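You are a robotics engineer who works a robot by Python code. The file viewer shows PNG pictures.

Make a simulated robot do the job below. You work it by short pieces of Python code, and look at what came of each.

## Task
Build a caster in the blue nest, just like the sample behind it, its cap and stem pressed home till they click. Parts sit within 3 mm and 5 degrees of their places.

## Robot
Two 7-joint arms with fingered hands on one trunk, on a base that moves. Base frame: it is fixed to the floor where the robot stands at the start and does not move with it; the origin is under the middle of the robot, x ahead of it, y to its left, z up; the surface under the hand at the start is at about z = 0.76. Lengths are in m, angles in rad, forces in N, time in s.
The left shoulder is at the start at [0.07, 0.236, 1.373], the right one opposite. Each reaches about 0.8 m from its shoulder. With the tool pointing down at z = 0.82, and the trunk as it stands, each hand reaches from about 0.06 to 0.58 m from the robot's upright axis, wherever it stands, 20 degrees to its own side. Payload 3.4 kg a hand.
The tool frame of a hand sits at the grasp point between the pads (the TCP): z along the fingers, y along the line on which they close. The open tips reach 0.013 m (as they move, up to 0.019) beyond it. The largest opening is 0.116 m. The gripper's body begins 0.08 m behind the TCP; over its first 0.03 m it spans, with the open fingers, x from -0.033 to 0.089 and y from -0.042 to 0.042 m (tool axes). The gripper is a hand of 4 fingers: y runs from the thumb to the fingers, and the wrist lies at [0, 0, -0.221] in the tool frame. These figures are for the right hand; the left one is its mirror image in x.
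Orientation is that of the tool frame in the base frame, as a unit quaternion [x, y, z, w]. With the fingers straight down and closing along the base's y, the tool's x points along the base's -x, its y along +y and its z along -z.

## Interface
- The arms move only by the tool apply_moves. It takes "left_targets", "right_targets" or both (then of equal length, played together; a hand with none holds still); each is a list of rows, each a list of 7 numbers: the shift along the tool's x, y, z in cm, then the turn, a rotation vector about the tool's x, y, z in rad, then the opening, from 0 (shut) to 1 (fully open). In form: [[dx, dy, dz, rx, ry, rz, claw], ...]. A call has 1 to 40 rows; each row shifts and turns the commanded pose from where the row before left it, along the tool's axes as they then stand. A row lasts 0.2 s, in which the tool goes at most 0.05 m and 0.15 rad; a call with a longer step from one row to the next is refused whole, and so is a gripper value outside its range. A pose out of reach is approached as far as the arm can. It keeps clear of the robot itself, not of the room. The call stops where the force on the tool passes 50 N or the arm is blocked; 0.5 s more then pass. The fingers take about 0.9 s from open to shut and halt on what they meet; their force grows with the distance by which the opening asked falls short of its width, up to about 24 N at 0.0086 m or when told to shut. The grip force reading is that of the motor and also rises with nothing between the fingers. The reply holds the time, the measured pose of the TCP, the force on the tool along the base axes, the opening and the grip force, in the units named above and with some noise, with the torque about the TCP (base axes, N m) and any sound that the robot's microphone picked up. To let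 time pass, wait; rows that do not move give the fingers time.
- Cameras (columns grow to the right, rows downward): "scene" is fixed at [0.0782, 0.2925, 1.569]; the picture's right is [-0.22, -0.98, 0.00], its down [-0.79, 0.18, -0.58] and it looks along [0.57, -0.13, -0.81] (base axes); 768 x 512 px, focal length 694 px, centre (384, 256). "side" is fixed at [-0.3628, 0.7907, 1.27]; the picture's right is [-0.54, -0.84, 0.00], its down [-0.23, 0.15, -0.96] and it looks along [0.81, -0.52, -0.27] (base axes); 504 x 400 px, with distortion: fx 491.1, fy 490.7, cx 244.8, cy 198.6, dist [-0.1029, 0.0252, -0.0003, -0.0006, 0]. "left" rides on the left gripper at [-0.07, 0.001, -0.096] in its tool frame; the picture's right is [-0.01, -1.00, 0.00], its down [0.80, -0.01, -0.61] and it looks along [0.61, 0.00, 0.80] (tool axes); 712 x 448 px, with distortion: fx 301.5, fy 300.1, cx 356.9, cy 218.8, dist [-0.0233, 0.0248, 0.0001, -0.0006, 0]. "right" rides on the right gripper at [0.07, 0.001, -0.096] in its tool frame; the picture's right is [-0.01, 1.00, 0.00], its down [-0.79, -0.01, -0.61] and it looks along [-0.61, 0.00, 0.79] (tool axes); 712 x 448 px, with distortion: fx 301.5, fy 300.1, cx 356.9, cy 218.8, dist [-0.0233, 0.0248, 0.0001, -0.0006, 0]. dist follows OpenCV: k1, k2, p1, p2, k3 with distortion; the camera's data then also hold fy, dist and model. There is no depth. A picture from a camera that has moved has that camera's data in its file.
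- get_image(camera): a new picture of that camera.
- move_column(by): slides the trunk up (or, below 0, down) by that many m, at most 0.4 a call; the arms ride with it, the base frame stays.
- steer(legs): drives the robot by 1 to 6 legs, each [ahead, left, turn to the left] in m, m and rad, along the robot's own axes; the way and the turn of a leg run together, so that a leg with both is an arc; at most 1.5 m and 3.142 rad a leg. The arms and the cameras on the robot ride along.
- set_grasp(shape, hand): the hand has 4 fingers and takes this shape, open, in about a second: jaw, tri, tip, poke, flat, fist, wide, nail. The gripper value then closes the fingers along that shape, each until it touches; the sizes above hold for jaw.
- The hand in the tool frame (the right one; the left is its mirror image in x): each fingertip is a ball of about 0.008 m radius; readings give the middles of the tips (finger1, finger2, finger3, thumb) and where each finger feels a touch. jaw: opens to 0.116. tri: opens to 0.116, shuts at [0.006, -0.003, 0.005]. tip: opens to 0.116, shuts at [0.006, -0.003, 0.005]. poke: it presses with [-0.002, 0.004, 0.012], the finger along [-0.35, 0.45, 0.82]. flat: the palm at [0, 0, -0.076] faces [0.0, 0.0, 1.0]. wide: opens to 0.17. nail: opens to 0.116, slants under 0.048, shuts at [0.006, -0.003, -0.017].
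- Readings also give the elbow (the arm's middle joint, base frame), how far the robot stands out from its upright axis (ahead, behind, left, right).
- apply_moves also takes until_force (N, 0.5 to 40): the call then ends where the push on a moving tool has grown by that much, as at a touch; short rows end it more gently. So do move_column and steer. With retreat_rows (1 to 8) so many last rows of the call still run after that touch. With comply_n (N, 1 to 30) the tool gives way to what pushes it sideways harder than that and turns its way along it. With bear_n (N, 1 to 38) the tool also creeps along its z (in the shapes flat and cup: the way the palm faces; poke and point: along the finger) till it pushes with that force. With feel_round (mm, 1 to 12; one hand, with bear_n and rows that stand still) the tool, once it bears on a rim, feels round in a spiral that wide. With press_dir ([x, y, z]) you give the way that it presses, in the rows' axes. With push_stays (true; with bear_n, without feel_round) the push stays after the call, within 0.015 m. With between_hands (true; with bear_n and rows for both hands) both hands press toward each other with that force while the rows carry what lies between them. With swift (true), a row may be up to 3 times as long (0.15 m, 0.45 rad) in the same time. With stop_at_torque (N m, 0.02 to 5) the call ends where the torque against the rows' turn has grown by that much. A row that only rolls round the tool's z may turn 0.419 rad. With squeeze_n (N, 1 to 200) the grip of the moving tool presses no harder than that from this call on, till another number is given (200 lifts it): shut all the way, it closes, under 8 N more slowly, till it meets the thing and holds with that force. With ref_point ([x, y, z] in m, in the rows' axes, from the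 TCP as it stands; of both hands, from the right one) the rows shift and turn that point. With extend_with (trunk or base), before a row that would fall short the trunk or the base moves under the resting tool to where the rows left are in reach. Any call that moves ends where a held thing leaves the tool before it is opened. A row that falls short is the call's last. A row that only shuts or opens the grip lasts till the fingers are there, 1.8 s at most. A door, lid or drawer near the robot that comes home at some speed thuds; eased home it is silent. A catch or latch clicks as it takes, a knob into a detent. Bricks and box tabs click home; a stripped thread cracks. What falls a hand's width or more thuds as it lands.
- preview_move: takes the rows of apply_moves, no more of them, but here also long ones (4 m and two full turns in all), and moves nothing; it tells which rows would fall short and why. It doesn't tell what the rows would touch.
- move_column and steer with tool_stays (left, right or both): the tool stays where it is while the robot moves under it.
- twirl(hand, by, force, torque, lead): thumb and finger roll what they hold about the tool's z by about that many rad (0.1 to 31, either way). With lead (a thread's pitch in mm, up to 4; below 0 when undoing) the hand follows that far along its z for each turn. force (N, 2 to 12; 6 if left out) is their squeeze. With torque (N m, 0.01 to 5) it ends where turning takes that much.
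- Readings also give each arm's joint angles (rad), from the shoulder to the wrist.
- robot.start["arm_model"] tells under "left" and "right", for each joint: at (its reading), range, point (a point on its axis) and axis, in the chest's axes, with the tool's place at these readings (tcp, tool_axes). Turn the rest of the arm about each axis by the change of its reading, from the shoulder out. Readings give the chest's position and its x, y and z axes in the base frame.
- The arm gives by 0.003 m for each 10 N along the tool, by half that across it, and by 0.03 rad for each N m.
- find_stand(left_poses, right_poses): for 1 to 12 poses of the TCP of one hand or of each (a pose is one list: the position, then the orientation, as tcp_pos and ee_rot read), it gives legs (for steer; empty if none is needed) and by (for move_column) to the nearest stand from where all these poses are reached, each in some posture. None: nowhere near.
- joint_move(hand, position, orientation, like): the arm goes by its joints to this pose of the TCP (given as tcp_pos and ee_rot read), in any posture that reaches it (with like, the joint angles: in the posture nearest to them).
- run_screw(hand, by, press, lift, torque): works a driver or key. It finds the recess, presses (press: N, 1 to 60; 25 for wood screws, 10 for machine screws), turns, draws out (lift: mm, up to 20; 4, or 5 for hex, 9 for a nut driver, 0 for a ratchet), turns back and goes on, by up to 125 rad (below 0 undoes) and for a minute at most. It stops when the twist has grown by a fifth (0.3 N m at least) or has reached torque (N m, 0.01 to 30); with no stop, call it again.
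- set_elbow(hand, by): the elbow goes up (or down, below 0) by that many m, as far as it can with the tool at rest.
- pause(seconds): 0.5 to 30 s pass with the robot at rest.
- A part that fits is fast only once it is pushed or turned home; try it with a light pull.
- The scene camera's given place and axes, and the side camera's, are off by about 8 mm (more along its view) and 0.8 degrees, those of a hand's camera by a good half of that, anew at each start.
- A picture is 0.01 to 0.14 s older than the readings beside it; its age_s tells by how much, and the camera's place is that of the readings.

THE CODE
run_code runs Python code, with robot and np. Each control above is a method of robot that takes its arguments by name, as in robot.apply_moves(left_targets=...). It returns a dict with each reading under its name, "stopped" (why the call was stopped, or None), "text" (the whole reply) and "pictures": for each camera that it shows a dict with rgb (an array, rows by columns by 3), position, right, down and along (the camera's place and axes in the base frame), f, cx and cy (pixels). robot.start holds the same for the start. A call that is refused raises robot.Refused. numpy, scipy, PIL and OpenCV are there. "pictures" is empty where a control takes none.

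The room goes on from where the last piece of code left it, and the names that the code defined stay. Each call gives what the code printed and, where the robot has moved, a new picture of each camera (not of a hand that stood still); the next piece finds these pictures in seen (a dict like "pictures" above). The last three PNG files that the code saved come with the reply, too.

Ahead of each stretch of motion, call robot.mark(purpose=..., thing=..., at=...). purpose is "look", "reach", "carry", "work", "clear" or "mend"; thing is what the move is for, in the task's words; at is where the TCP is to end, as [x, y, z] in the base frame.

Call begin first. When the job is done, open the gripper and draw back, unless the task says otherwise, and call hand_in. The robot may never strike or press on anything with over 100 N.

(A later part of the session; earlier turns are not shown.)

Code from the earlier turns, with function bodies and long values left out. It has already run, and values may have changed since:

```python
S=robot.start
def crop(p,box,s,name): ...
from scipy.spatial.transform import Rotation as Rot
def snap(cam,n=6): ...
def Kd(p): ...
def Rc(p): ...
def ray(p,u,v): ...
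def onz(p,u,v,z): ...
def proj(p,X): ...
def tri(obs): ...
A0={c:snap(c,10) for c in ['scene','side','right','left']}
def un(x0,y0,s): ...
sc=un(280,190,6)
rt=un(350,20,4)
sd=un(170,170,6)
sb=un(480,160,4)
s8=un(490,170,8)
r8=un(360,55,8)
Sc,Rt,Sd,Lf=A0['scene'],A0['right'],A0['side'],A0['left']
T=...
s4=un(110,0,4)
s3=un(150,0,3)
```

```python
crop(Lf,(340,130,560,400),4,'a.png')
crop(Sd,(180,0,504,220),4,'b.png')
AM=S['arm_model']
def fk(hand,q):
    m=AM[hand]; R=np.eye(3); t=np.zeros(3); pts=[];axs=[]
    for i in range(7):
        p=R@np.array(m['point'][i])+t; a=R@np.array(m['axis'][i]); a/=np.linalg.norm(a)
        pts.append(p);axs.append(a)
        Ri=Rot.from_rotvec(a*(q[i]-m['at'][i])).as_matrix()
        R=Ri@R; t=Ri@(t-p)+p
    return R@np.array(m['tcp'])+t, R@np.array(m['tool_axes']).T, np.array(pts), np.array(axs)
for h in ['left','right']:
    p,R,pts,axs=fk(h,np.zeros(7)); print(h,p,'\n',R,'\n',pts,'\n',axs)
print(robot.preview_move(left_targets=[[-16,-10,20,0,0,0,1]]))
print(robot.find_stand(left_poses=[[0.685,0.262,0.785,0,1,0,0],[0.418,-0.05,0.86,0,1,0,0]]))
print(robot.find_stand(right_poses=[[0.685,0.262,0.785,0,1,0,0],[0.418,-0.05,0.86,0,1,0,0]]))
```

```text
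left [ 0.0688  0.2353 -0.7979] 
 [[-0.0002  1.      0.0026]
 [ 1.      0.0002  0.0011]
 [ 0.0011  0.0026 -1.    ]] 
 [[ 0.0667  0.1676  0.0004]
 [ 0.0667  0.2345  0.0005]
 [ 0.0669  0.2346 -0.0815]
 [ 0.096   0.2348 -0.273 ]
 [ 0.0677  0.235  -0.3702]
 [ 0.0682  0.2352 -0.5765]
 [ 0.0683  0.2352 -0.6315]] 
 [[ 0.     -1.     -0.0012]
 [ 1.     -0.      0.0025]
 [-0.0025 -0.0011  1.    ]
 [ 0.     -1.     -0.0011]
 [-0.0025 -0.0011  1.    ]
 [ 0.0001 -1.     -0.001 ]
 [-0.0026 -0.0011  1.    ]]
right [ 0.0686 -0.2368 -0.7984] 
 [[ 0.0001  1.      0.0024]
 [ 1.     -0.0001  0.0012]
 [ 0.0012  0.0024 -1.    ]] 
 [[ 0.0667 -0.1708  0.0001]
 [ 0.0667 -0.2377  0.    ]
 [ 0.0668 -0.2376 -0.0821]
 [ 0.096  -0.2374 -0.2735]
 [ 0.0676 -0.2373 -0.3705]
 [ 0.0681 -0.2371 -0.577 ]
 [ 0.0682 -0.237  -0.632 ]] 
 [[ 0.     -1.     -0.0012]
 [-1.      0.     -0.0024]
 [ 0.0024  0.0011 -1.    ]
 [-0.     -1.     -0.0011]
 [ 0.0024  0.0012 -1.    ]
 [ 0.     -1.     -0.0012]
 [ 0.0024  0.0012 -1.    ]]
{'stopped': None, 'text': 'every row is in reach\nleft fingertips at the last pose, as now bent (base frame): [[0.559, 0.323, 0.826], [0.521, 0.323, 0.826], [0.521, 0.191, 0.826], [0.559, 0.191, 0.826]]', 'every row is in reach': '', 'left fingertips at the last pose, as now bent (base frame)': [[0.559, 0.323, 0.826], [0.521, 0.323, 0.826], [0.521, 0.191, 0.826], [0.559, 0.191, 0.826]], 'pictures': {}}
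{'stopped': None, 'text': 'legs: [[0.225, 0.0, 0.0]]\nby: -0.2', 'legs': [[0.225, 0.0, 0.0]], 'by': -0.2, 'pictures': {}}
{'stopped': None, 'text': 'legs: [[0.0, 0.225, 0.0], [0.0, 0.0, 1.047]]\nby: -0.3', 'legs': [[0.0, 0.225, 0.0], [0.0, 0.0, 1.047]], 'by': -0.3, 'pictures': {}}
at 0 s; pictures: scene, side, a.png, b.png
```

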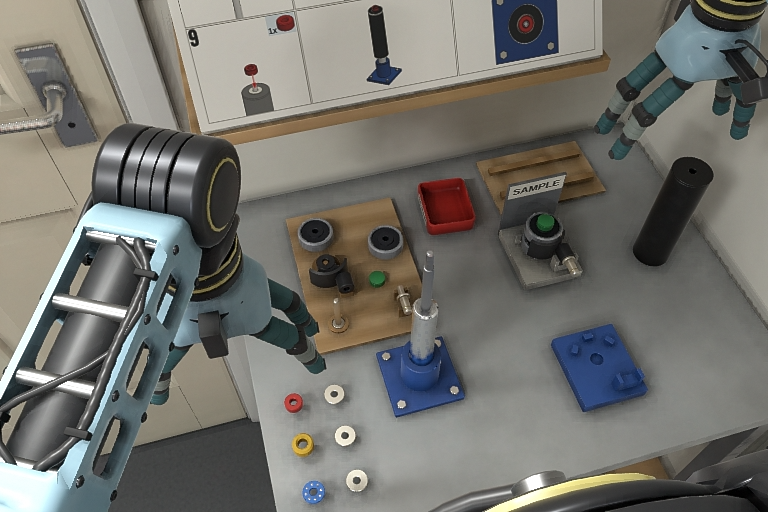

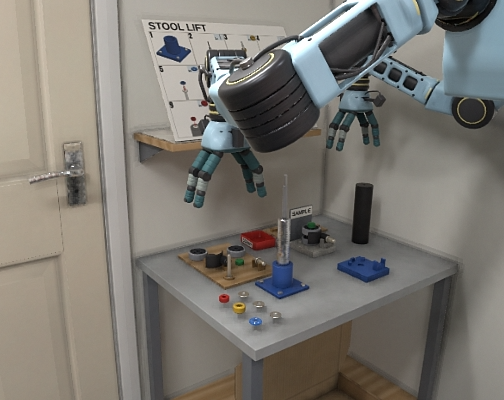

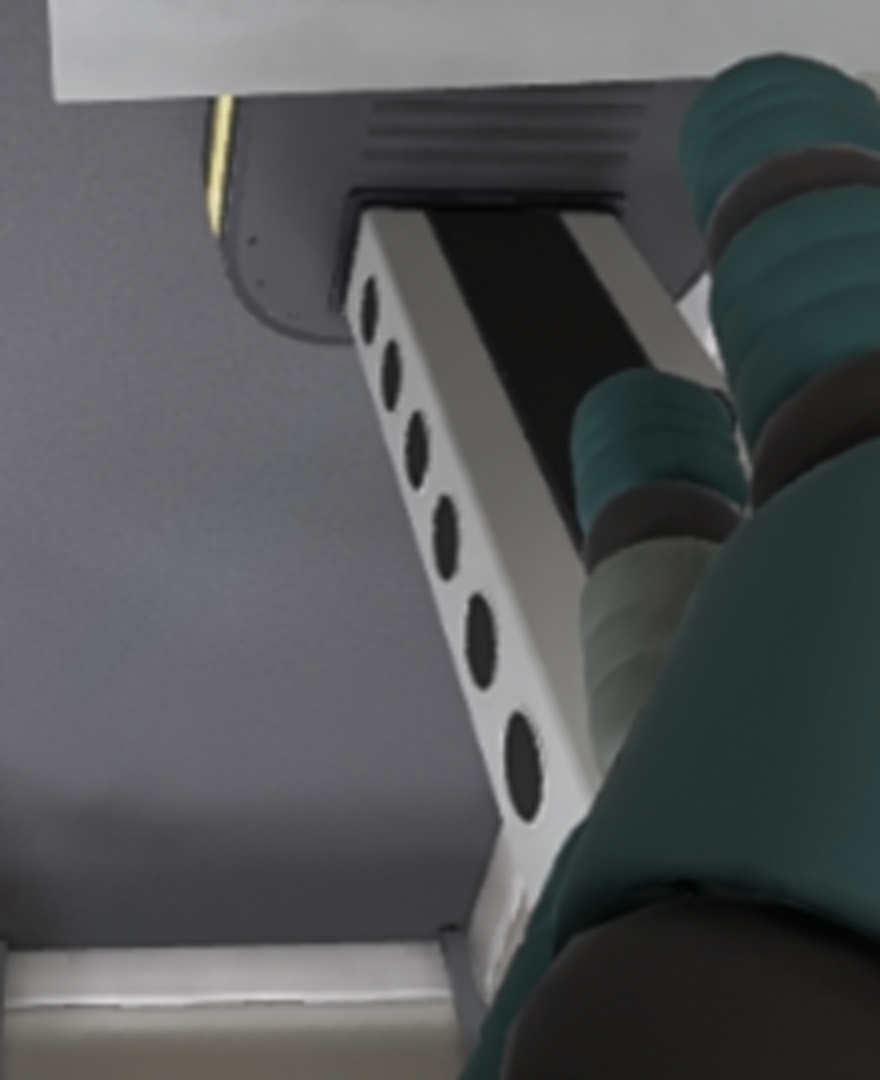

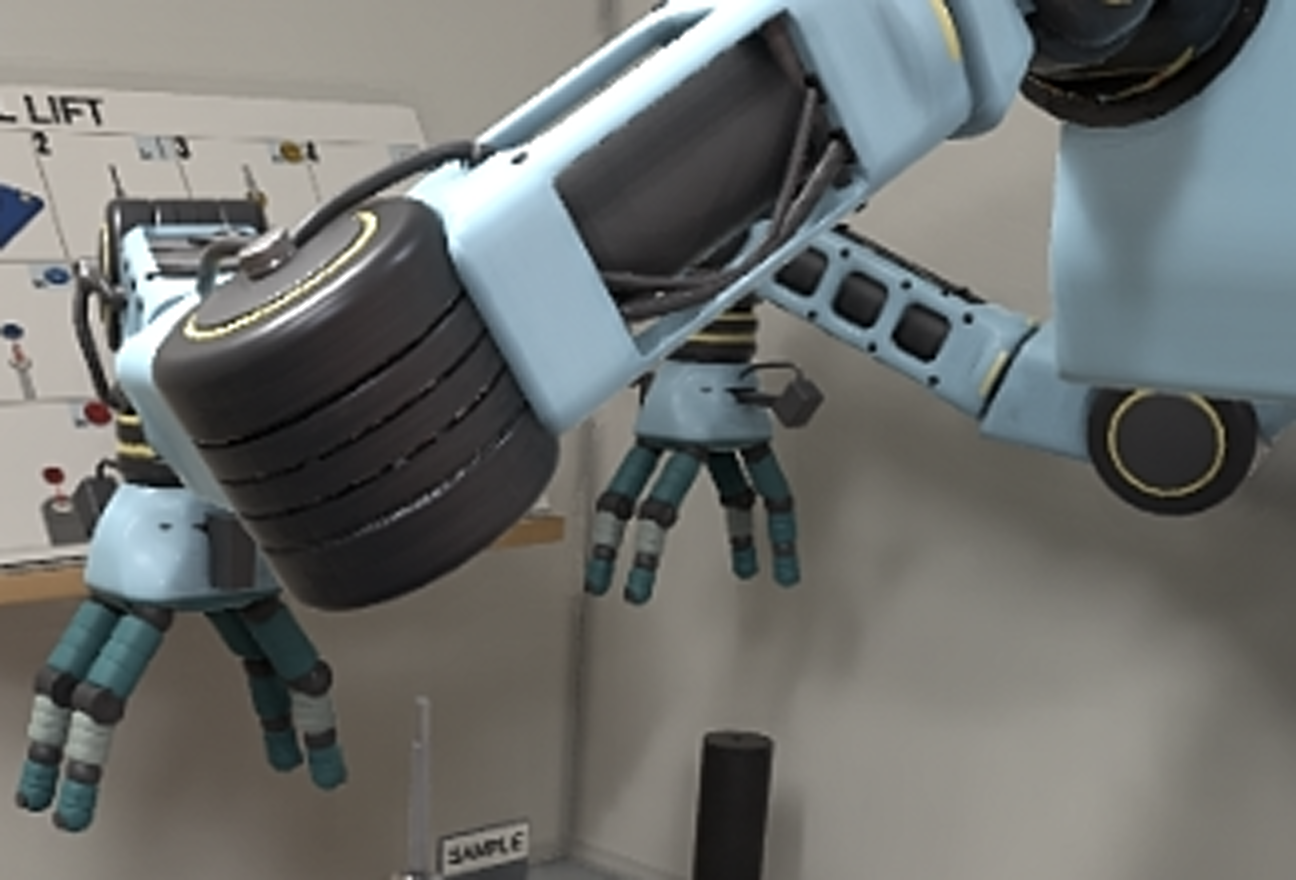

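```python
from scipy.optimize import least_squares
r=robot.get_image(camera='right'); print(r['text']); print(r.keys())
R0=np.array([[-1,0,0],[0,1,0],[0,0,-1.]])   # columns = tool axes, fingers down
def Rz(a): return Rot.from_euler('z',a,degrees=True).as_matrix()
def Ry(a): return Rot.from_euler('y',a,degrees=True).as_matrix()
def Rx(a): return Rot.from_euler('x',a,degrees=True).as_matrix()
def ori(yaw=0,tilt=0,side=0):
    # tilt>0: fingers point forward (wrist toward the robot); side>0: wrist toward +y
    return Rz(yaw)@Rx(-side)@Ry(-tilt)@R0
def ik(hand,p,R,chest,q0,w=None,wt=0.02):
    rng=np.array(AM[hand]['range']); q0=np.clip(np.array(q0,float),rng[:,0]+1e-3,rng[:,1]-1e-3)
    w=np.ones(7) if w is None else np.array(w,float)
    def f(q):
        a,B,_,_=fk(hand,q)
        return np.r_[(a+chest-p)*10,Rot.from_matrix(B@R.T).as_rotvec()*2,wt*w*(q-q0)]
    s=least_squares(f,q0,bounds=(rng[:,0],rng[:,1]))
    return s.x,np.linalg.norm(s.fun[:6])
ch=np.array(S['chest position'])
qR=np.array(S['right_joint angles'])
for (p,R) in [((0.33,-0.205,0.985),ori(50,0)),((0.34,-0.205,0.985),Ry(-10)@ori(50,0))]:
    q0=qR.copy(); q0[1]=0.0; q0[0]=0;q0[3]=2.0; q0[2]=-0.1
    q,e=ik('right',np.array(p),R,ch,q0,w=[.1,5,.1,.1,.1,.1,.1])
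    print(q,e)
    for s in np.linspace(0,1,5):
        a,B,pts,_=fk('right',qR+(q-qR)*s); print('  tcp',a+ch,'elbow',pts[3]+ch,'wrist',pts[5]+ch,'cam',a+ch+B@[.09,0,-.096])
    cam=np.array(p)-[0,0,.17]+R@[.07,0,-.096]
    Rcam=np.array([R@[-.01,1,0],R@[-.79,-.01,-.61],R@[-.61,0,.79]])
    pp=dict(Rt); pp.update(position=cam,right=Rcam[0],down=Rcam[1],along=Rcam[2])
    print(cam,proj(pp,[[.418,-.05,.78],[.418,-.05,.85],[.418,-.05,.90],[.33,-.07,.81]]))
```

```text
taken
dict_keys(['stopped', 'text', 'taken', 'pictures'])
[-0.1676  0.1854 -0.1828  2.2135  0.1641 -2.0071 -2.1602] 0.007722006490244933
  tcp [ 0.5301 -0.1099  1.0647] elbow [ 0.2671 -0.2256  1.1825] wrist [ 0.5295 -0.1102  1.2861] cam [ 0.4398 -0.11    1.1605]
  tcp [ 0.4876 -0.129   1.028 ] elbow [ 0.2217 -0.2394  1.1444] wrist [ 0.4885 -0.136   1.2493] cam [ 0.4002 -0.1518  1.1237]
  tcp [ 0.4389 -0.1527  1.0014] elbow [ 0.1689 -0.2532  1.1175] wrist [ 0.44   -0.1619  1.2226] cam [ 0.3577 -0.1946  1.0962]
  tcp [ 0.3855 -0.1788  0.9866] elbow [ 0.1115 -0.2671  1.1033] wrist [ 0.386  -0.1855  1.2079] cam [ 0.3141 -0.2362  1.081 ]
  tcp [ 0.33   -0.205   0.9846] elbow [ 0.0528 -0.2809  1.1025] wrist [ 0.3293 -0.2052  1.206 ] cam [ 0.2718 -0.274   1.0803]
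[ 0.285  -0.2586  0.911 ] [[397.1568 352.9896]
 [408.6376 454.9192]
 [423.2063 579.4556]
 [498.9393 338.9407]]
[-0.3062  0.0006 -0.1124  2.2989 -0.0539 -1.823  -2.3571] 3.3819773860830616e-06
  tcp [ 0.5301 -0.1099  1.0647] elbow [ 0.2671 -0.2256  1.1825] wrist [ 0.5295 -0.1102  1.2861] cam [ 0.4398 -0.11    1.1605]
  tcp [ 0.4908 -0.1142  1.0254] elbow [ 0.2138 -0.2272  1.1394] wrist [ 0.4812 -0.1273  1.2462] cam [ 0.3996 -0.1424  1.116 ]
  tcp [ 0.4456 -0.1325  0.9983] elbow [ 0.1513 -0.2289  1.1109] wrist [ 0.4259 -0.1513  1.218 ] cam [ 0.3575 -0.1815  1.0829]
  tcp [ 0.395  -0.1638  0.9841] elbow [ 0.0835 -0.2307  1.0987] wrist [ 0.3651 -0.1785  1.203 ] cam [ 0.3128 -0.2261  1.0658]
  tcp [ 0.34  -0.205  0.985] elbow [ 0.0147 -0.2325  1.1038] wrist [ 0.3015 -0.205   1.203 ] cam [ 0.2664 -0.2739  1.0695]
[ 0.279  -0.2586  0.9017] [[411.9372 331.6277]
 [411.8941 428.1559]
 [412.5281 535.0337]
 [516.9481 335.3769]]
at 0 s; pictures: none, as the robot has not moved
```

```python
def campose(hand,p,R,base):
    m=1 if hand=='right' else -1
    pp=dict(base); 
    pp.update(position=np.array(p)+R@[.07*m,0.001,-.096],right=R@[-.01,m,0],down=R@[-.79*m,-.01,-.61],along=R@[-.61*m,0,.79])
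    return pp
DZ=-0.17
for (p,R) in [((0.37,-0.205,0.875),Ry(-16)@ori(70,0)),((0.37,-0.20,0.865),Ry(-16)@ori(70,5)),((0.38,-0.2,0.86),Ry(-14)@ori(75,6))]:
    q0=qR.copy(); q0[1]=0.0; q0[0]=0;q0[3]=2.0; q0[2]=-0.1
    q,e=ik('right',np.array(p),R,ch+[0,0,DZ],q0,w=[.1,5,.1,.1,.1,.1,.1])
    print(q,e)
    for s in np.linspace(0,1,4):
        a,B,pts,_=fk('right',qR+(q-qR)*s); print('  tcp',a+ch,'elbow',pts[3]+ch,'wrist',pts[5]+ch,'cam',a+ch+B@[.09,0,-.096])
    pp=campose('right',p,R,Rt)
    print(pp['position'],proj(pp,[[.418,-.05,.78],[.418,-.05,.85],[.418,-.05,.88],[.33,-.07,.81]]).round())
    print([ (np.array(p)+R@[x,y,.005]).round(3) for x in(-.027,.027) for y in (-.074,.074)])
crop(A0['scene'],(130,220,340,420),4,'a.png')
```

```text
[-0.1754  0.0007 -0.1199  2.3852 -0.0564 -1.9354 -2.7048] 3.928102281476911e-06
  tcp [ 0.5301 -0.1099  1.0647] elbow [ 0.2671 -0.2256  1.1825] wrist [ 0.5295 -0.1102  1.2861] cam [ 0.4398 -0.11    1.1605]
  tcp [ 0.4859 -0.1195  1.0406] elbow [ 0.2043 -0.2277  1.1338] wrist [ 0.4652 -0.134   1.2606] cam [ 0.3966 -0.1651  1.1258]
  tcp [ 0.433  -0.1533  1.0334] elbow [ 0.13   -0.23    1.1051] wrist [ 0.391  -0.1691  1.2502] cam [ 0.3572 -0.2274  1.1113]
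  tcp [ 0.37  -0.205  1.045] elbow [ 0.0503 -0.2324  1.099 ] wrist [ 0.309  -0.205   1.2578] cam [ 0.3139 -0.2896  1.1288]
[ 0.3196 -0.2704  0.9604] [[392. 273.]
 [377. 340.]
 [369. 378.]
 [489. 285.]]
[array([ 0.447, -0.205,  0.892]), array([ 0.313, -0.154,  0.854]), array([ 0.429, -0.256,  0.887]), array([ 0.296, -0.205,  0.848])]
[-0.2314  0.0007 -0.0688  2.3885  0.048  -1.8463 -2.7192] 4.122127886526882e-06
  tcp [ 0.5301 -0.1099  1.0647] elbow [ 0.2671 -0.2256  1.1825] wrist [ 0.5295 -0.1102  1.2861] cam [ 0.4398 -0.11    1.1605]
  tcp [ 0.4851 -0.1147  1.0351] elbow [ 0.2    -0.2282  1.1314] wrist [ 0.4644 -0.1394  1.2542] cam [ 0.396  -0.1646  1.1181]
  tcp [ 0.4321 -0.1474  1.0245] elbow [ 0.1201 -0.231   1.1031] wrist [ 0.388  -0.1795  1.239 ] cam [ 0.3563 -0.2277  1.0959]
  tcp [ 0.37  -0.2    1.035] elbow [ 0.0351 -0.2338  1.1004] wrist [ 0.3028 -0.2181  1.2452] cam [ 0.3136 -0.2921  1.1101]
[ 0.3187 -0.273   0.9434] [[388. 262.]
 [372. 332.]
 [363. 370.]
 [487. 278.]]
[array([ 0.447, -0.2  ,  0.884]), array([ 0.313, -0.149,  0.846]), array([ 0.43 , -0.25 ,  0.875]), array([ 0.296, -0.2  ,  0.836])]
[-0.169   0.0007 -0.0499  2.3212  0.0834 -1.8781 -2.808 ] 4.198089705193342e-06
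  tcp [ 0.5301 -0.1099  1.0647] elbow [ 0.2671 -0.2256  1.1825] wrist [ 0.5295 -0.1102  1.2861] cam [ 0.4398 -0.11    1.1605]
  tcp [ 0.488  -0.1162  1.0373] elbow [ 0.205  -0.2284  1.1342] wrist [ 0.4703 -0.1414  1.2565] cam [ 0.4012 -0.1685  1.1212]
  tcp [ 0.4387 -0.1487  1.025 ] elbow [ 0.1314 -0.2313  1.1054] wrist [ 0.4003 -0.1826  1.2404] cam [ 0.3689 -0.2331  1.098 ]
  tcp [ 0.38 -0.2   1.03] elbow [ 0.0522 -0.2344  1.0988] wrist [ 0.3209 -0.2224  1.2422] cam [ 0.3342 -0.2962  1.1073]
[ 0.3377 -0.2767  0.9403] [[380. 266.]
 [365. 338.]
 [356. 378.]
 [482. 287.]]
[array([ 0.457, -0.193,  0.877]), array([ 0.318, -0.154,  0.842]), array([ 0.445, -0.245,  0.868]), array([ 0.306, -0.206,  0.833])]
at 0 s; pictures: a.png
```

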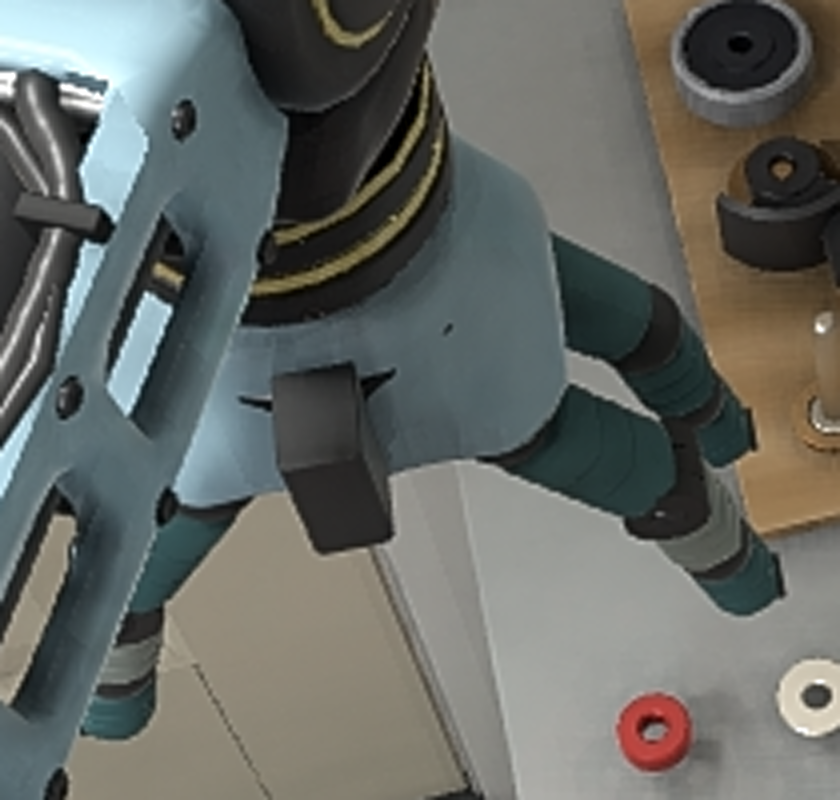

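```python
def quat(R): return Rot.from_matrix(R).as_quat().tolist()
pR=np.array([0.368,-0.20,0.875]); RR=Ry(-16)@ori(70,0)
q0=qR.copy(); q0[1]=0.0; q0[0]=0;q0[3]=2.0; q0[2]=-0.1
qpark,e=ik('right',pR,RR,ch+[0,0,DZ],q0,w=[.1,5,.1,.1,.1,.1,.1])
tgt=(pR-[0,0,DZ]).tolist()
robot.mark(purpose='clear',thing='right hand, out of the way of the nest and the shelf',at=tgt)
r=robot.joint_move(hand='right',position=tgt,orientation=quat(RR),like=qpark.tolist())
print(qpark); print(r['text'])
robot.mark(purpose='reach',thing='axle',at=[0.543,0.253,0.825])
r=robot.set_grasp(shape='tip',hand='left'); print(r['text'])
```

```text
[-0.1808  0.0007 -0.1399  2.3898 -0.0664 -1.9353 -2.6906]
t: 2.7
left_tcp_pos: [0.3799, 0.3591, 1.0299]
left_ee_rot: [0.0, 1.0, -0.001, -0.001]
left_ft_force: [0.1, -0.5, -0.5]
left_moment: [0.01, 0.01, -0.02]
left_grip_width: 0.1158
left_grip_force: 0.0
left_shape: jaw
left_fingertips: [[-0.0186, 0.0657, 0.0052], [0.0193, 0.0657, 0.0049], [0.0186, -0.0662, 0.0053], [-0.0197, -0.0669, 0.0056]]
left_joint angles: [-0.019, 0.998, -0.101, 2.032, 1.005, -1.719, 2.012]
left_elbow: [0.0963, 0.4664, 1.2203]
right_tcp_pos: [0.3673, -0.1993, 1.045]
right_ee_rot: [-0.566, 0.813, -0.078, 0.114]
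right_ft_force: [0.8, -0.4, -0.2]
right_moment: [0.04, -0.02, 0.0]
right_grip_width: 0.116
right_grip_force: 0.0
right_shape: jaw
right_fingertips: [[0.0189, 0.0656, 0.0045], [-0.0189, 0.0668, 0.0055], [-0.0194, -0.066, 0.0054], [0.019, -0.0655, 0.0049]]
right_joint angles: [-0.183, 0.031, -0.143, 2.398, -0.037, -1.937, -2.66]
right_elbow: [0.0467, -0.2386, 1.1002]
trunk travel left (down, up): [-0.88, 0.06]
robot x, y, heading: [0.0008, -0.002, -0.004]
stands out: [0.476, 0.263, 0.541, 0.293]
chest position: [0.0005, 0.0017, 1.3735]
chest axes: [[1.0, 0.0, -0.0013], [0.0, 1.0, -0.0009], [0.0013, 0.0009, 1.0]]
t: 3.6
left_tcp_pos: [0.3799, 0.3592, 1.0298]
left_ee_rot: [0.0, 1.0, -0.001, -0.001]
left_ft_force: [-0.6, -0.6, 0.8]
left_moment: [0.01, 0.02, -0.02]
left_grip_width: 0.1158
left_grip_force: 0.0
left_shape: tip
left_fingertips: [[-0.0186, 0.0657, 0.0052], [0.0193, 0.0657, 0.0049], [0.0186, -0.0662, 0.0053], [-0.0197, -0.0669, 0.0056]]
left_joint angles: [-0.019, 0.998, -0.101, 2.032, 1.005, -1.719, 2.012]
left_elbow: [0.0963, 0.4664, 1.2203]
right_tcp_pos: [0.3677, -0.1991, 1.0446]
right_ee_rot: [-0.566, 0.813, -0.078, 0.114]
right_ft_force: [-0.7, 0.1, -0.2]
right_moment: [0.01, 0.01, -0.01]
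right_grip_width: 0.116
right_grip_force: 0.1
right_shape: jaw
right_fingertips: [[0.0189, 0.0656, 0.0045], [-0.0189, 0.0668, 0.0055], [-0.0194, -0.066, 0.0054], [0.019, -0.0655, 0.0049]]
right_joint angles: [-0.182, 0.031, -0.145, 2.396, -0.035, -1.936, -2.66]
right_elbow: [0.0467, -0.2386, 1.1002]
trunk travel left (down, up): [-0.88, 0.06]
robot x, y, heading: [0.0008, -0.002, -0.004]
stands out: [0.477, 0.263, 0.541, 0.293]
chest position: [0.0005, 0.0017, 1.3735]
chest axes: [[1.0, 0.0, -0.0014], [0.0, 1.0, -0.0009], [0.0014, 0.0009, 1.0]]
at 4 s; pictures: scene, right, side
```

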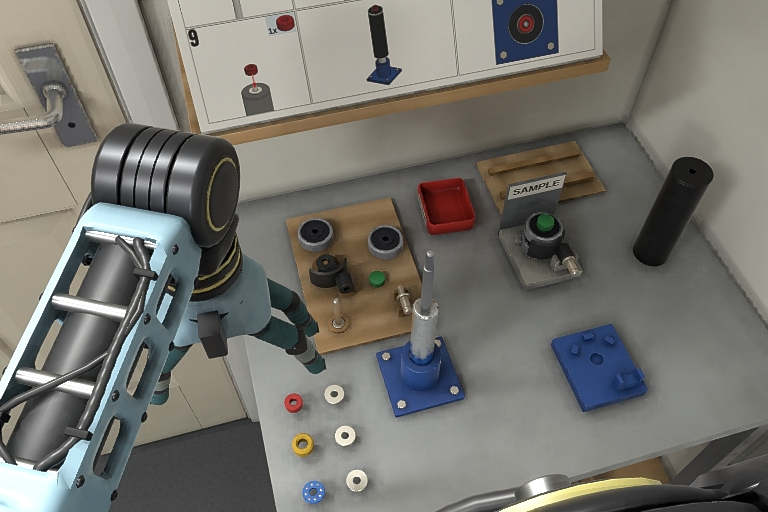

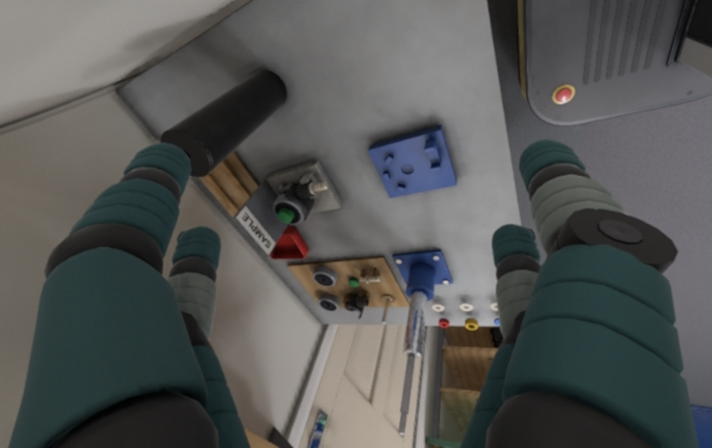

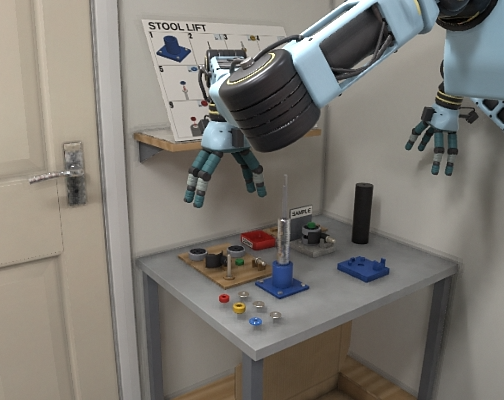

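```python
R1=snap('right',10); Sc1=snap('scene',10)
crop(R1,(240,110,510,340),5,'a.png')
for z in (0.12,0.2,0.28): print(z,onz(R1,521,60,z),onz(R1,523,10,z),onz(R1,640,112,z),onz(R1,545,121,z))
print('wall/table',onz(R1,117,90,0.762),onz(R1,240,5,0.762),onz(R1,488,5,0.762),onz(R1,515,180,.762))
print('corner floor in side',proj(Sd,[[0.83,-0.29,0],[0.83,-0.29,0.1],[0.83,-0.29,0.3],[.8,.35,0.1],[.8,0,0.1]]))
sb3=un(110,220,3); print(sb3(690,458),sb3(930,540),sb3(375,470),sb3(720,405))
crop(Sd,(150,290,460,400),5,'b.png')
```

```text
0.12 [0.2117 0.0455 0.12  ] [ 0.2035 -0.0746  0.12  ] [-0.0756  0.2807  0.12  ] [0.1529 0.2465 0.12  ]
0.2 [0.2201 0.021  0.2   ] [ 0.2125 -0.0896  0.2   ] [-0.0445  0.2375  0.2   ] [0.166  0.2061 0.2   ]
0.28 [ 0.2285 -0.0035  0.28  ] [ 0.2216 -0.1046  0.28  ] [-0.0133  0.1944  0.28  ] [0.179  0.1657 0.28  ]
wall/table [ 0.831  -0.2791  0.762 ] [ 0.5563 -0.2983  0.762 ] [ 0.3048 -0.2094  0.762 ] [ 0.2917 -0.0019  0.762 ]
corner floor in side [[314.6324 401.947 ]
 [315.9188 380.4852]
 [318.5436 334.9536]
 [164.0691 452.7427]
 [257.1897 412.9323]]
(339.66666666666663, 372.33333333333337) (419.6666666666667, 399.66666666666663) (234.66666666666669, 376.33333333333337) (349.66666666666663, 354.66666666666663)
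at 4 s; pictures: a.png, b.png
```

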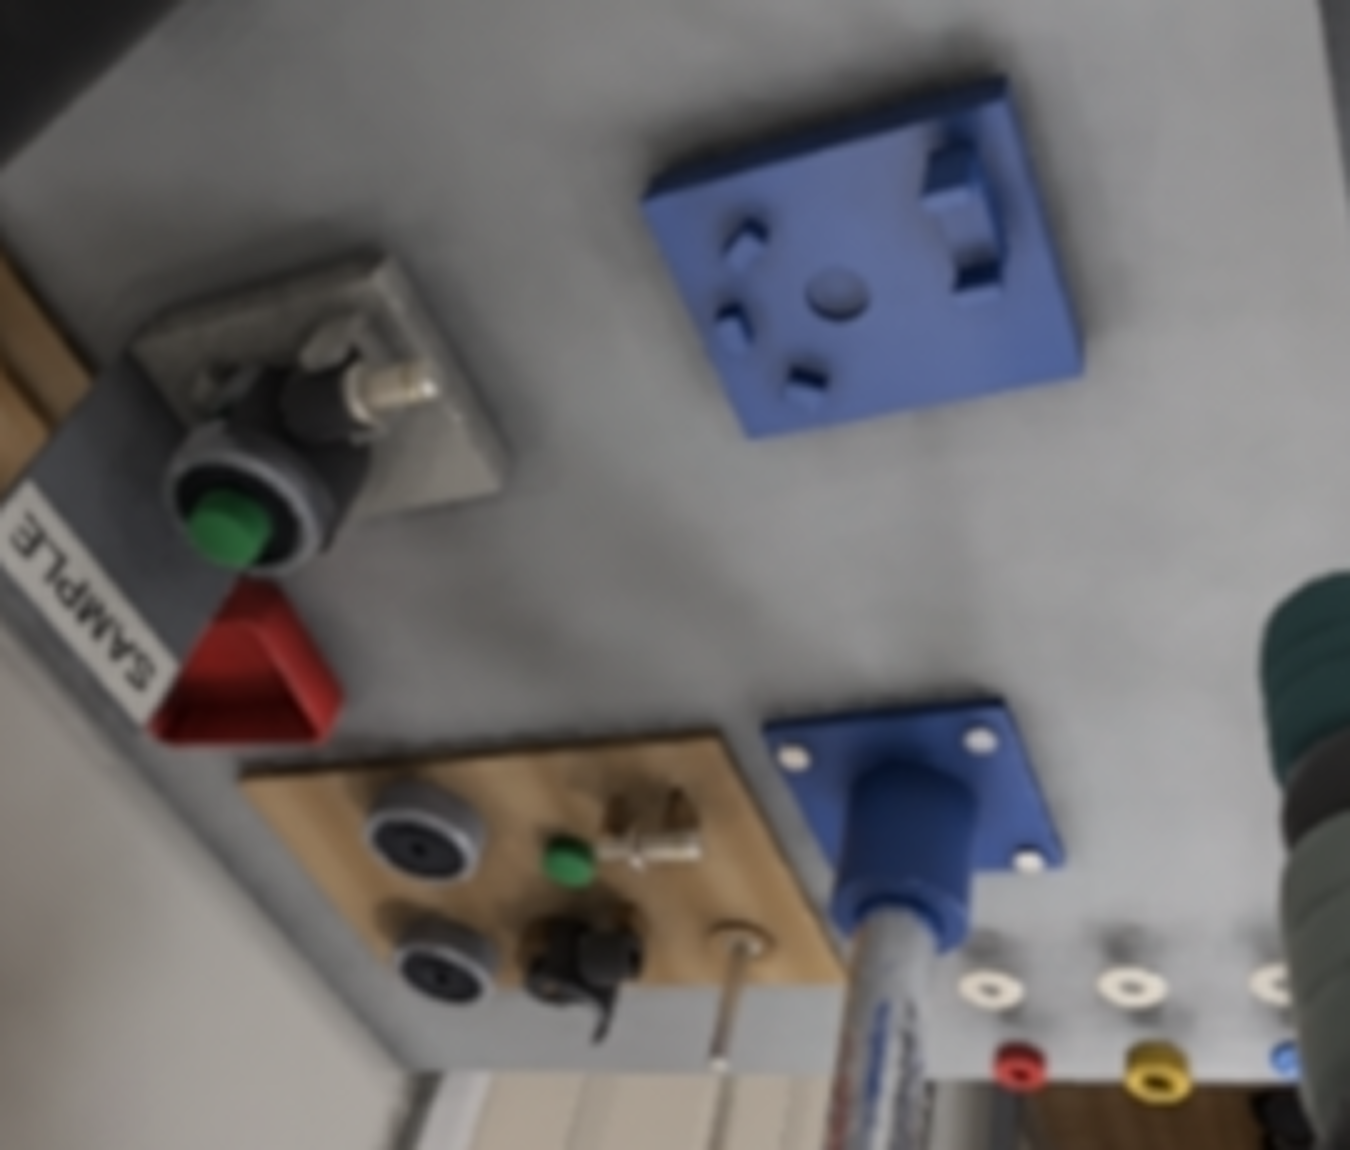

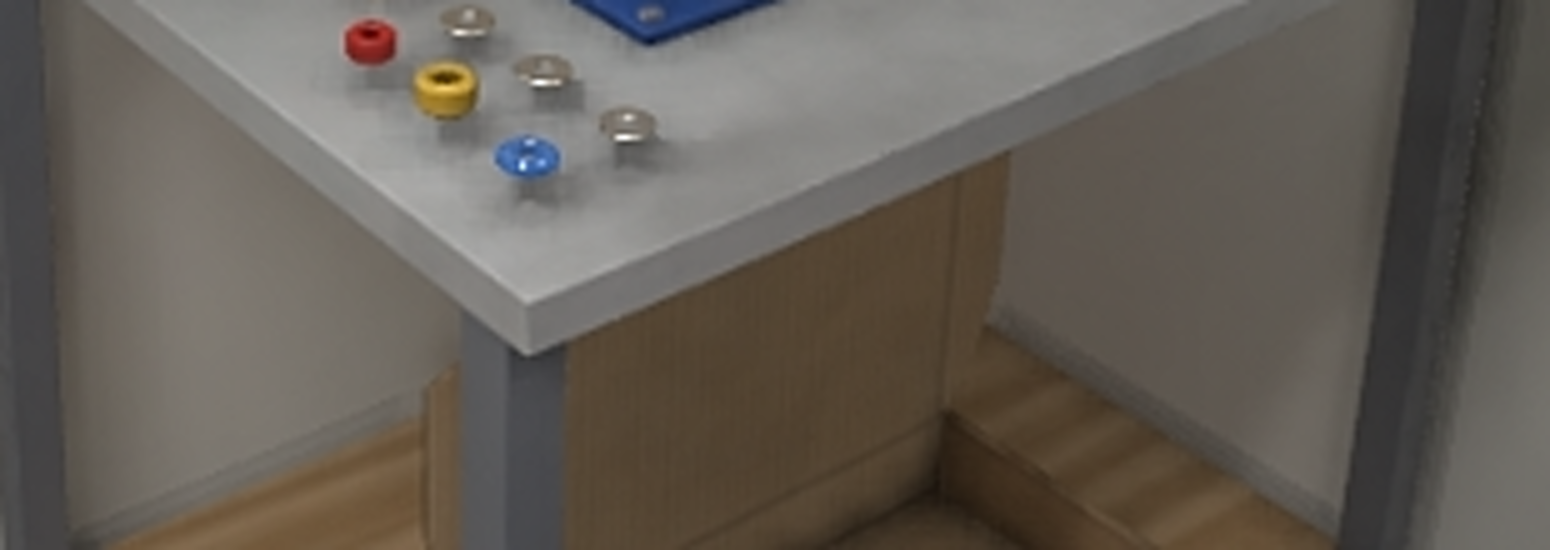

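```python
robot.mark(purpose='reach',thing='axle',at=[0.38,0.359,0.86])
r=robot.move_column(by=DZ); print(r['text'])
last=r
L1=snap('left',8); R2=snap('right',10)
```

```text
t: 6.4
left_tcp_pos: [0.3811, 0.3578, 0.8609]
left_ee_rot: [0.0, 1.0, -0.001, -0.001]
left_ft_force: [0.5, -0.2, 0.2]
left_moment: [-0.03, -0.02, 0.02]
left_grip_width: 0.1158
left_grip_force: 0.0
left_shape: tip
left_fingertips: [[-0.0186, 0.0657, 0.0052], [0.0193, 0.0657, 0.0049], [0.0186, -0.0662, 0.0053], [-0.0197, -0.0669, 0.0056]]
left_joint angles: [-0.019, 0.995, -0.101, 2.028, 1.0, -1.721, 2.009]
left_elbow: [0.0961, 0.4647, 1.0508]
right_tcp_pos: [0.3675, -0.1997, 0.876]
right_ee_rot: [-0.567, 0.812, -0.078, 0.114]
right_ft_force: [-0.5, -0.3, -1.3]
right_moment: [-0.03, 0.03, 0.0]
right_grip_width: 0.116
right_grip_force: 0.1
right_shape: jaw
right_fingertips: [[0.0189, 0.0656, 0.0045], [-0.0189, 0.0668, 0.0055], [-0.0194, -0.066, 0.0054], [0.019, -0.0655, 0.0049]]
right_joint angles: [-0.183, 0.024, -0.143, 2.395, -0.042, -1.934, -2.665]
right_elbow: [0.0483, -0.2413, 0.9301]
trunk travel left (down, up): [-0.71, 0.23]
robot x, y, heading: [0.0008, -0.002, -0.004]
stands out: [0.476, 0.263, 0.541, 0.293]
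chest position: [0.0018, 0.002, 1.204]
chest axes: [[1.0, 0.0, -0.0013], [0.0, 1.0, -0.0009], [0.0013, 0.0009, 1.0]]
at 6 s; pictures: scene, right, left, side
```

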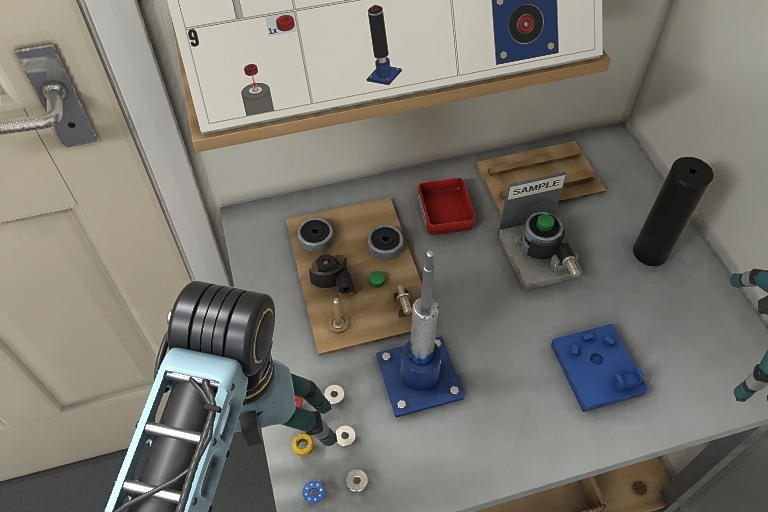

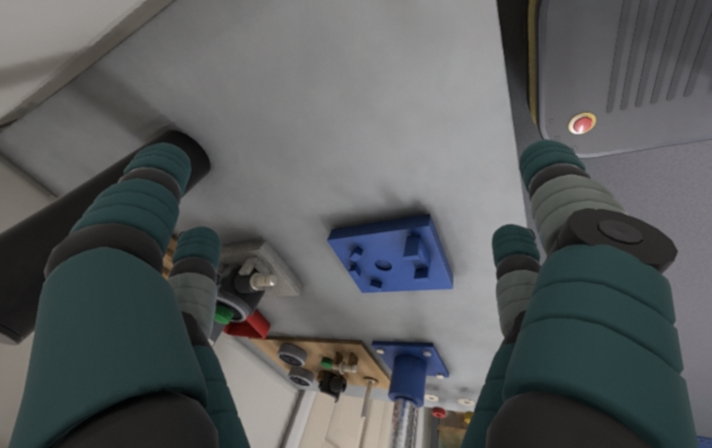

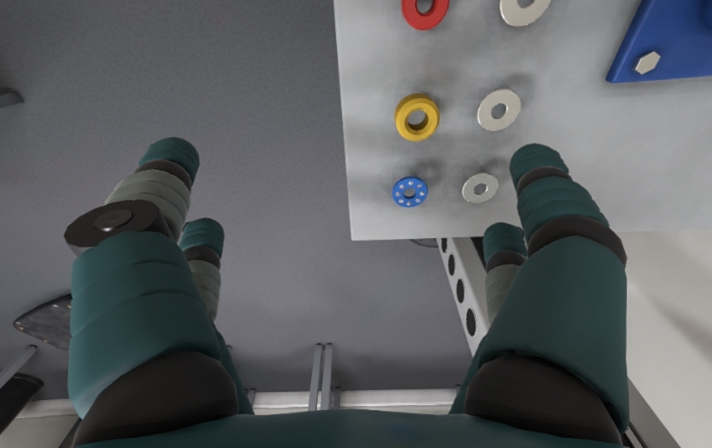

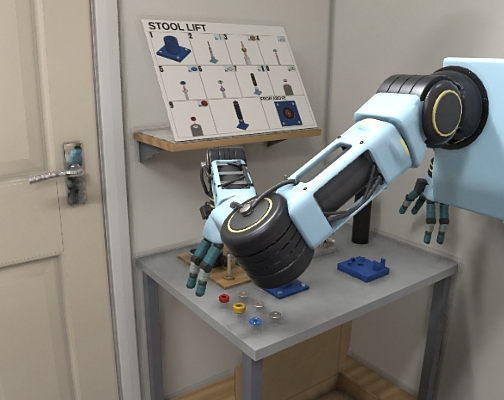

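```python
from scipy.interpolate import PchipInterpolator
from scipy.spatial.transform import Slerp, RotationSpline
def pose(r,h='left'): return np.array(r[h+'_tcp_pos'],float),Rot.from_quat(r[h+'_ee_rot']).as_matrix()
GOFF=np.array([0.019,0,0.005])     # middle of the lower finger pair (left hand, jaw)
def Gof(r,off=None):
    p,R=pose(r); return p+R@(GOFF if off is None else off)
def mkrows(p0,R0_,c0,wps,v=0.2,w=0.6,off=None,nmin=2,ease=True):
    """wps: list of (G,R,claw) for the point off (tool frame); smooth path through them"""
    off=GOFF if off is None else np.array(off)
    G=np.array([p0+R0_@off]+[np.array(a[0],float) for a in wps]); Rs=[R0_]+[a[1] for a in wps]; C=[c0]+[a[2] for a in wps]
    d=[max(np.linalg.norm(G[i+1]-G[i])/v,np.linalg.norm(Rot.from_matrix(Rs[i].T@Rs[i+1]).as_rotvec())/w,1e-3) for i in range(len(wps))]
    s=np.r_[0,np.cumsum(d)]; Tt=s[-1]
    fG=PchipInterpolator(s,G); fC=PchipInterpolator(s,C)
    rv=np.array([Rot.from_matrix(X@R0_.T).as_rotvec() for X in Rs]); fR=PchipInterpolator(s,rv)
    ta=min(0.5,Tt) if ease else 0
    n=max(nmin,int(np.ceil((Tt+ta)/0.2)))
    while True:
        tt=np.linspace(0,Tt+ta,n+1)
        if ta>0: ss=np.where(tt<ta,tt**2/(2*ta),np.where(tt>Tt,Tt-(Tt+ta-tt)**2/(2*ta),tt-ta/2))
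        else: ss=tt
        ss=np.clip(ss,0,Tt); rows=[];poses=[];p,R=p0,R0_
        for x in ss[1:]:
            Rn=Rot.from_rotvec(fR(x)).as_matrix()@R0_; pn=fG(x)-Rn@off
            rows.append([*(R.T@(pn-p)*100),*Rot.from_matrix(R.T@Rn).as_rotvec(),float(np.clip(fC(x),0,1))]); p,R=pn,Rn; poses.append((p,R))
        a=np.array(rows)
        if np.linalg.norm(a[:,:3],axis=1).max()<4.9 and np.linalg.norm(a[:,3:6],axis=1).max()<0.148: break
        n+=1
    return [[float(x) for x in q] for q in rows],poses
POST=np.array([0.448,0.169])
def segpts(a,b,n=12): return np.linspace(a,b,n)
def clear(p,R,q,chest):
    _,_,pts,_=fk('left',q); el=pts[3]+chest; wr=p+R@[0,0,-.221]
    B=[(x,.055) for x in [el]]+[(x,.043) for x in segpts(el,wr)]+[(wr,.05)]+[(x,.043) for x in segpts(wr,p+R@[0,0,-.1],6)]+[(p+R@[-.07,0,-.1],.025),(p+R@[.04,0,-.1],.02)]
    dp=min(np.hypot(np.linalg.norm(x[:2]-POST),max(0,x[2]-1.03))-r_-(.015 if x[2]<.95 else .006) for x,r_ in B)
    ds=min(np.linalg.norm([max(0,(0.607-0.06*(x[1]+.065))-x[0]),max(0,x[1]-.37,-.07-x[1]),max(0,1.073-x[2])])-r_ for x,r_ in B)
    return dp,ds,el
def check(poses,r,every=1):
    q=np.array(r['left_joint angles']); chest=np.array(r['chest position']); out=[]
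    for p,R in poses[::every]:
        q,e=ik('left',p,R,chest,q,wt=0.01); dp,ds,el=clear(p,R,q,chest); out.append((dp,ds,e))
    o=np.array(out); print('min clearance post %.3f shelf %.3f ikerr %.4f'%(o[:,0].min(),o[:,1].min(),o[:,2].max()),'end q',q.round(2),'elbow',el.round(3))
def show(r,off=None):
    p,R=pose(r); z=R[:,2]
    print('t',r['t'],'stop',r['stopped'],'G',Gof(r,off).round(4),'rpy',Rot.from_matrix(R@R0.T).as_euler('yxz',degrees=True).round(2),'F',r['left_ft_force'],'M',r['left_moment'],'w',r['left_grip_width'],'gf',r['left_grip_force'],'elbow',r['left_elbow'])
    print('   tips',r['left_fingertips'],'q',r['left_joint angles'],'chest',r['chest position'])
    known=('left_','right_','trunk','robot x','stands','chest','t:')
    for l in r['text'].split('\n'):
        if not l.startswith(known) or 'touch' in l: print('   >>',l)
TAU=41
p0,Rr=pose(last)
rows,poses=mkrows(p0,Rr,1,[((0.543,0.253,0.875),ori(-20,TAU),0.28)])
print(len(rows)); check(poses,last); print(robot.preview_move(left_targets=rows)['text'])
```

```text
10
min clearance post 0.063 shelf 0.051 ikerr 0.0000 end q [ 0.21  0.73 -0.31  1.9   0.71 -1.1   1.69] elbow [0.139 0.413 1.006]
every row is in reach
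left fingertips at the last pose, as now bent (base frame): [[0.591, 0.304, 0.9], [0.564, 0.314, 0.875], [0.519, 0.19, 0.875], [0.546, 0.18, 0.9]]
at 6 s; pictures: scene, side
```

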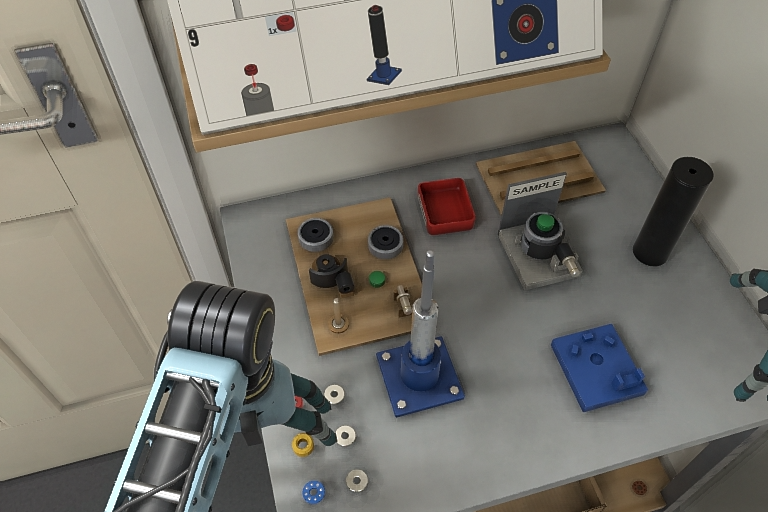

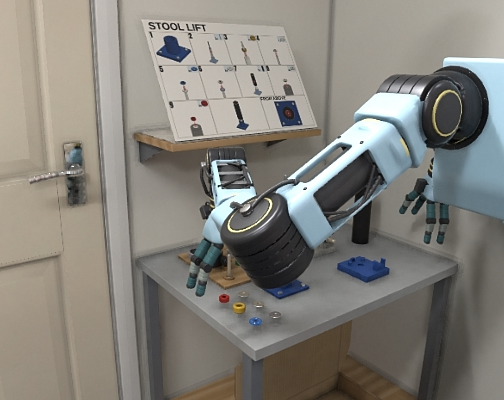

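```python
robot.mark(purpose='reach',thing='axle',at=[0.554,0.249,0.89])
last=robot.set_grasp(shape='jaw',hand='left')
p0,Rr=pose(last)
rows,poses=mkrows(p0,Rr,1,[((0.543,0.253,0.875),ori(-20,TAU),0.4)])
last=robot.apply_moves(left_targets=rows); show(last); cmd=poses[-1]
L2=snap('left',8); print({k:v for k,v in L2.items() if k!='rgb'}); print(pose(last),cmd)
crop(L2,(150,0,560,330),3,'a.png')
```

```text
t 10.3 stop None G [0.5421 0.2519 0.8753] rpy [-40.87   0.08 -20.  ] F [0.5, 0.0, -0.6] M [0.0, 0.02, 0.05] w 0.0472 gf 0.1 elbow [0.1364, 0.4134, 1.0043]
   tips [[-0.0194, 0.0316, 0.0043], [0.0195, 0.0307, 0.0035], [0.0199, -0.0309, 0.0038], [-0.0183, -0.0309, 0.0037]] q [0.192, 0.728, -0.293, 1.922, 0.696, -1.11, 1.691] chest [0.0023, 0.0017, 1.2039]
   >> left joints allow a turn about the tool's z of: [5.236, -2.094]
{'position': array([0.5425, 0.2531, 1.0083]), 'right': array([-0.3375, -0.9413,  0.0034]), 'down': array([-0.9396,  0.3367, -0.0623]), 'along': array([ 0.0574, -0.0241, -0.9981]), 'f': 301.5, 'cx': 356.9, 'cy': 218.8, 'fy': 300.1, 'dist': array([-0.0233,  0.0248,  0.0001, -0.0006,  0.    ]), 'model': 'radial', 'age_s': 0.021}
(array([0.5525, 0.2481, 0.8915]), array([[-0.7103,  0.342 ,  0.6152],
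       [ 0.2595,  0.9397, -0.2228],
       [-0.6543,  0.0014, -0.7562]])) (array([0.5534, 0.2492, 0.8912]), array([[-0.7092,  0.342 ,  0.6165],
       [ 0.2581,  0.9397, -0.2244],
       [-0.6561, -0.    , -0.7547]]))
at 10 s; pictures: scene, left, side, a.png
```

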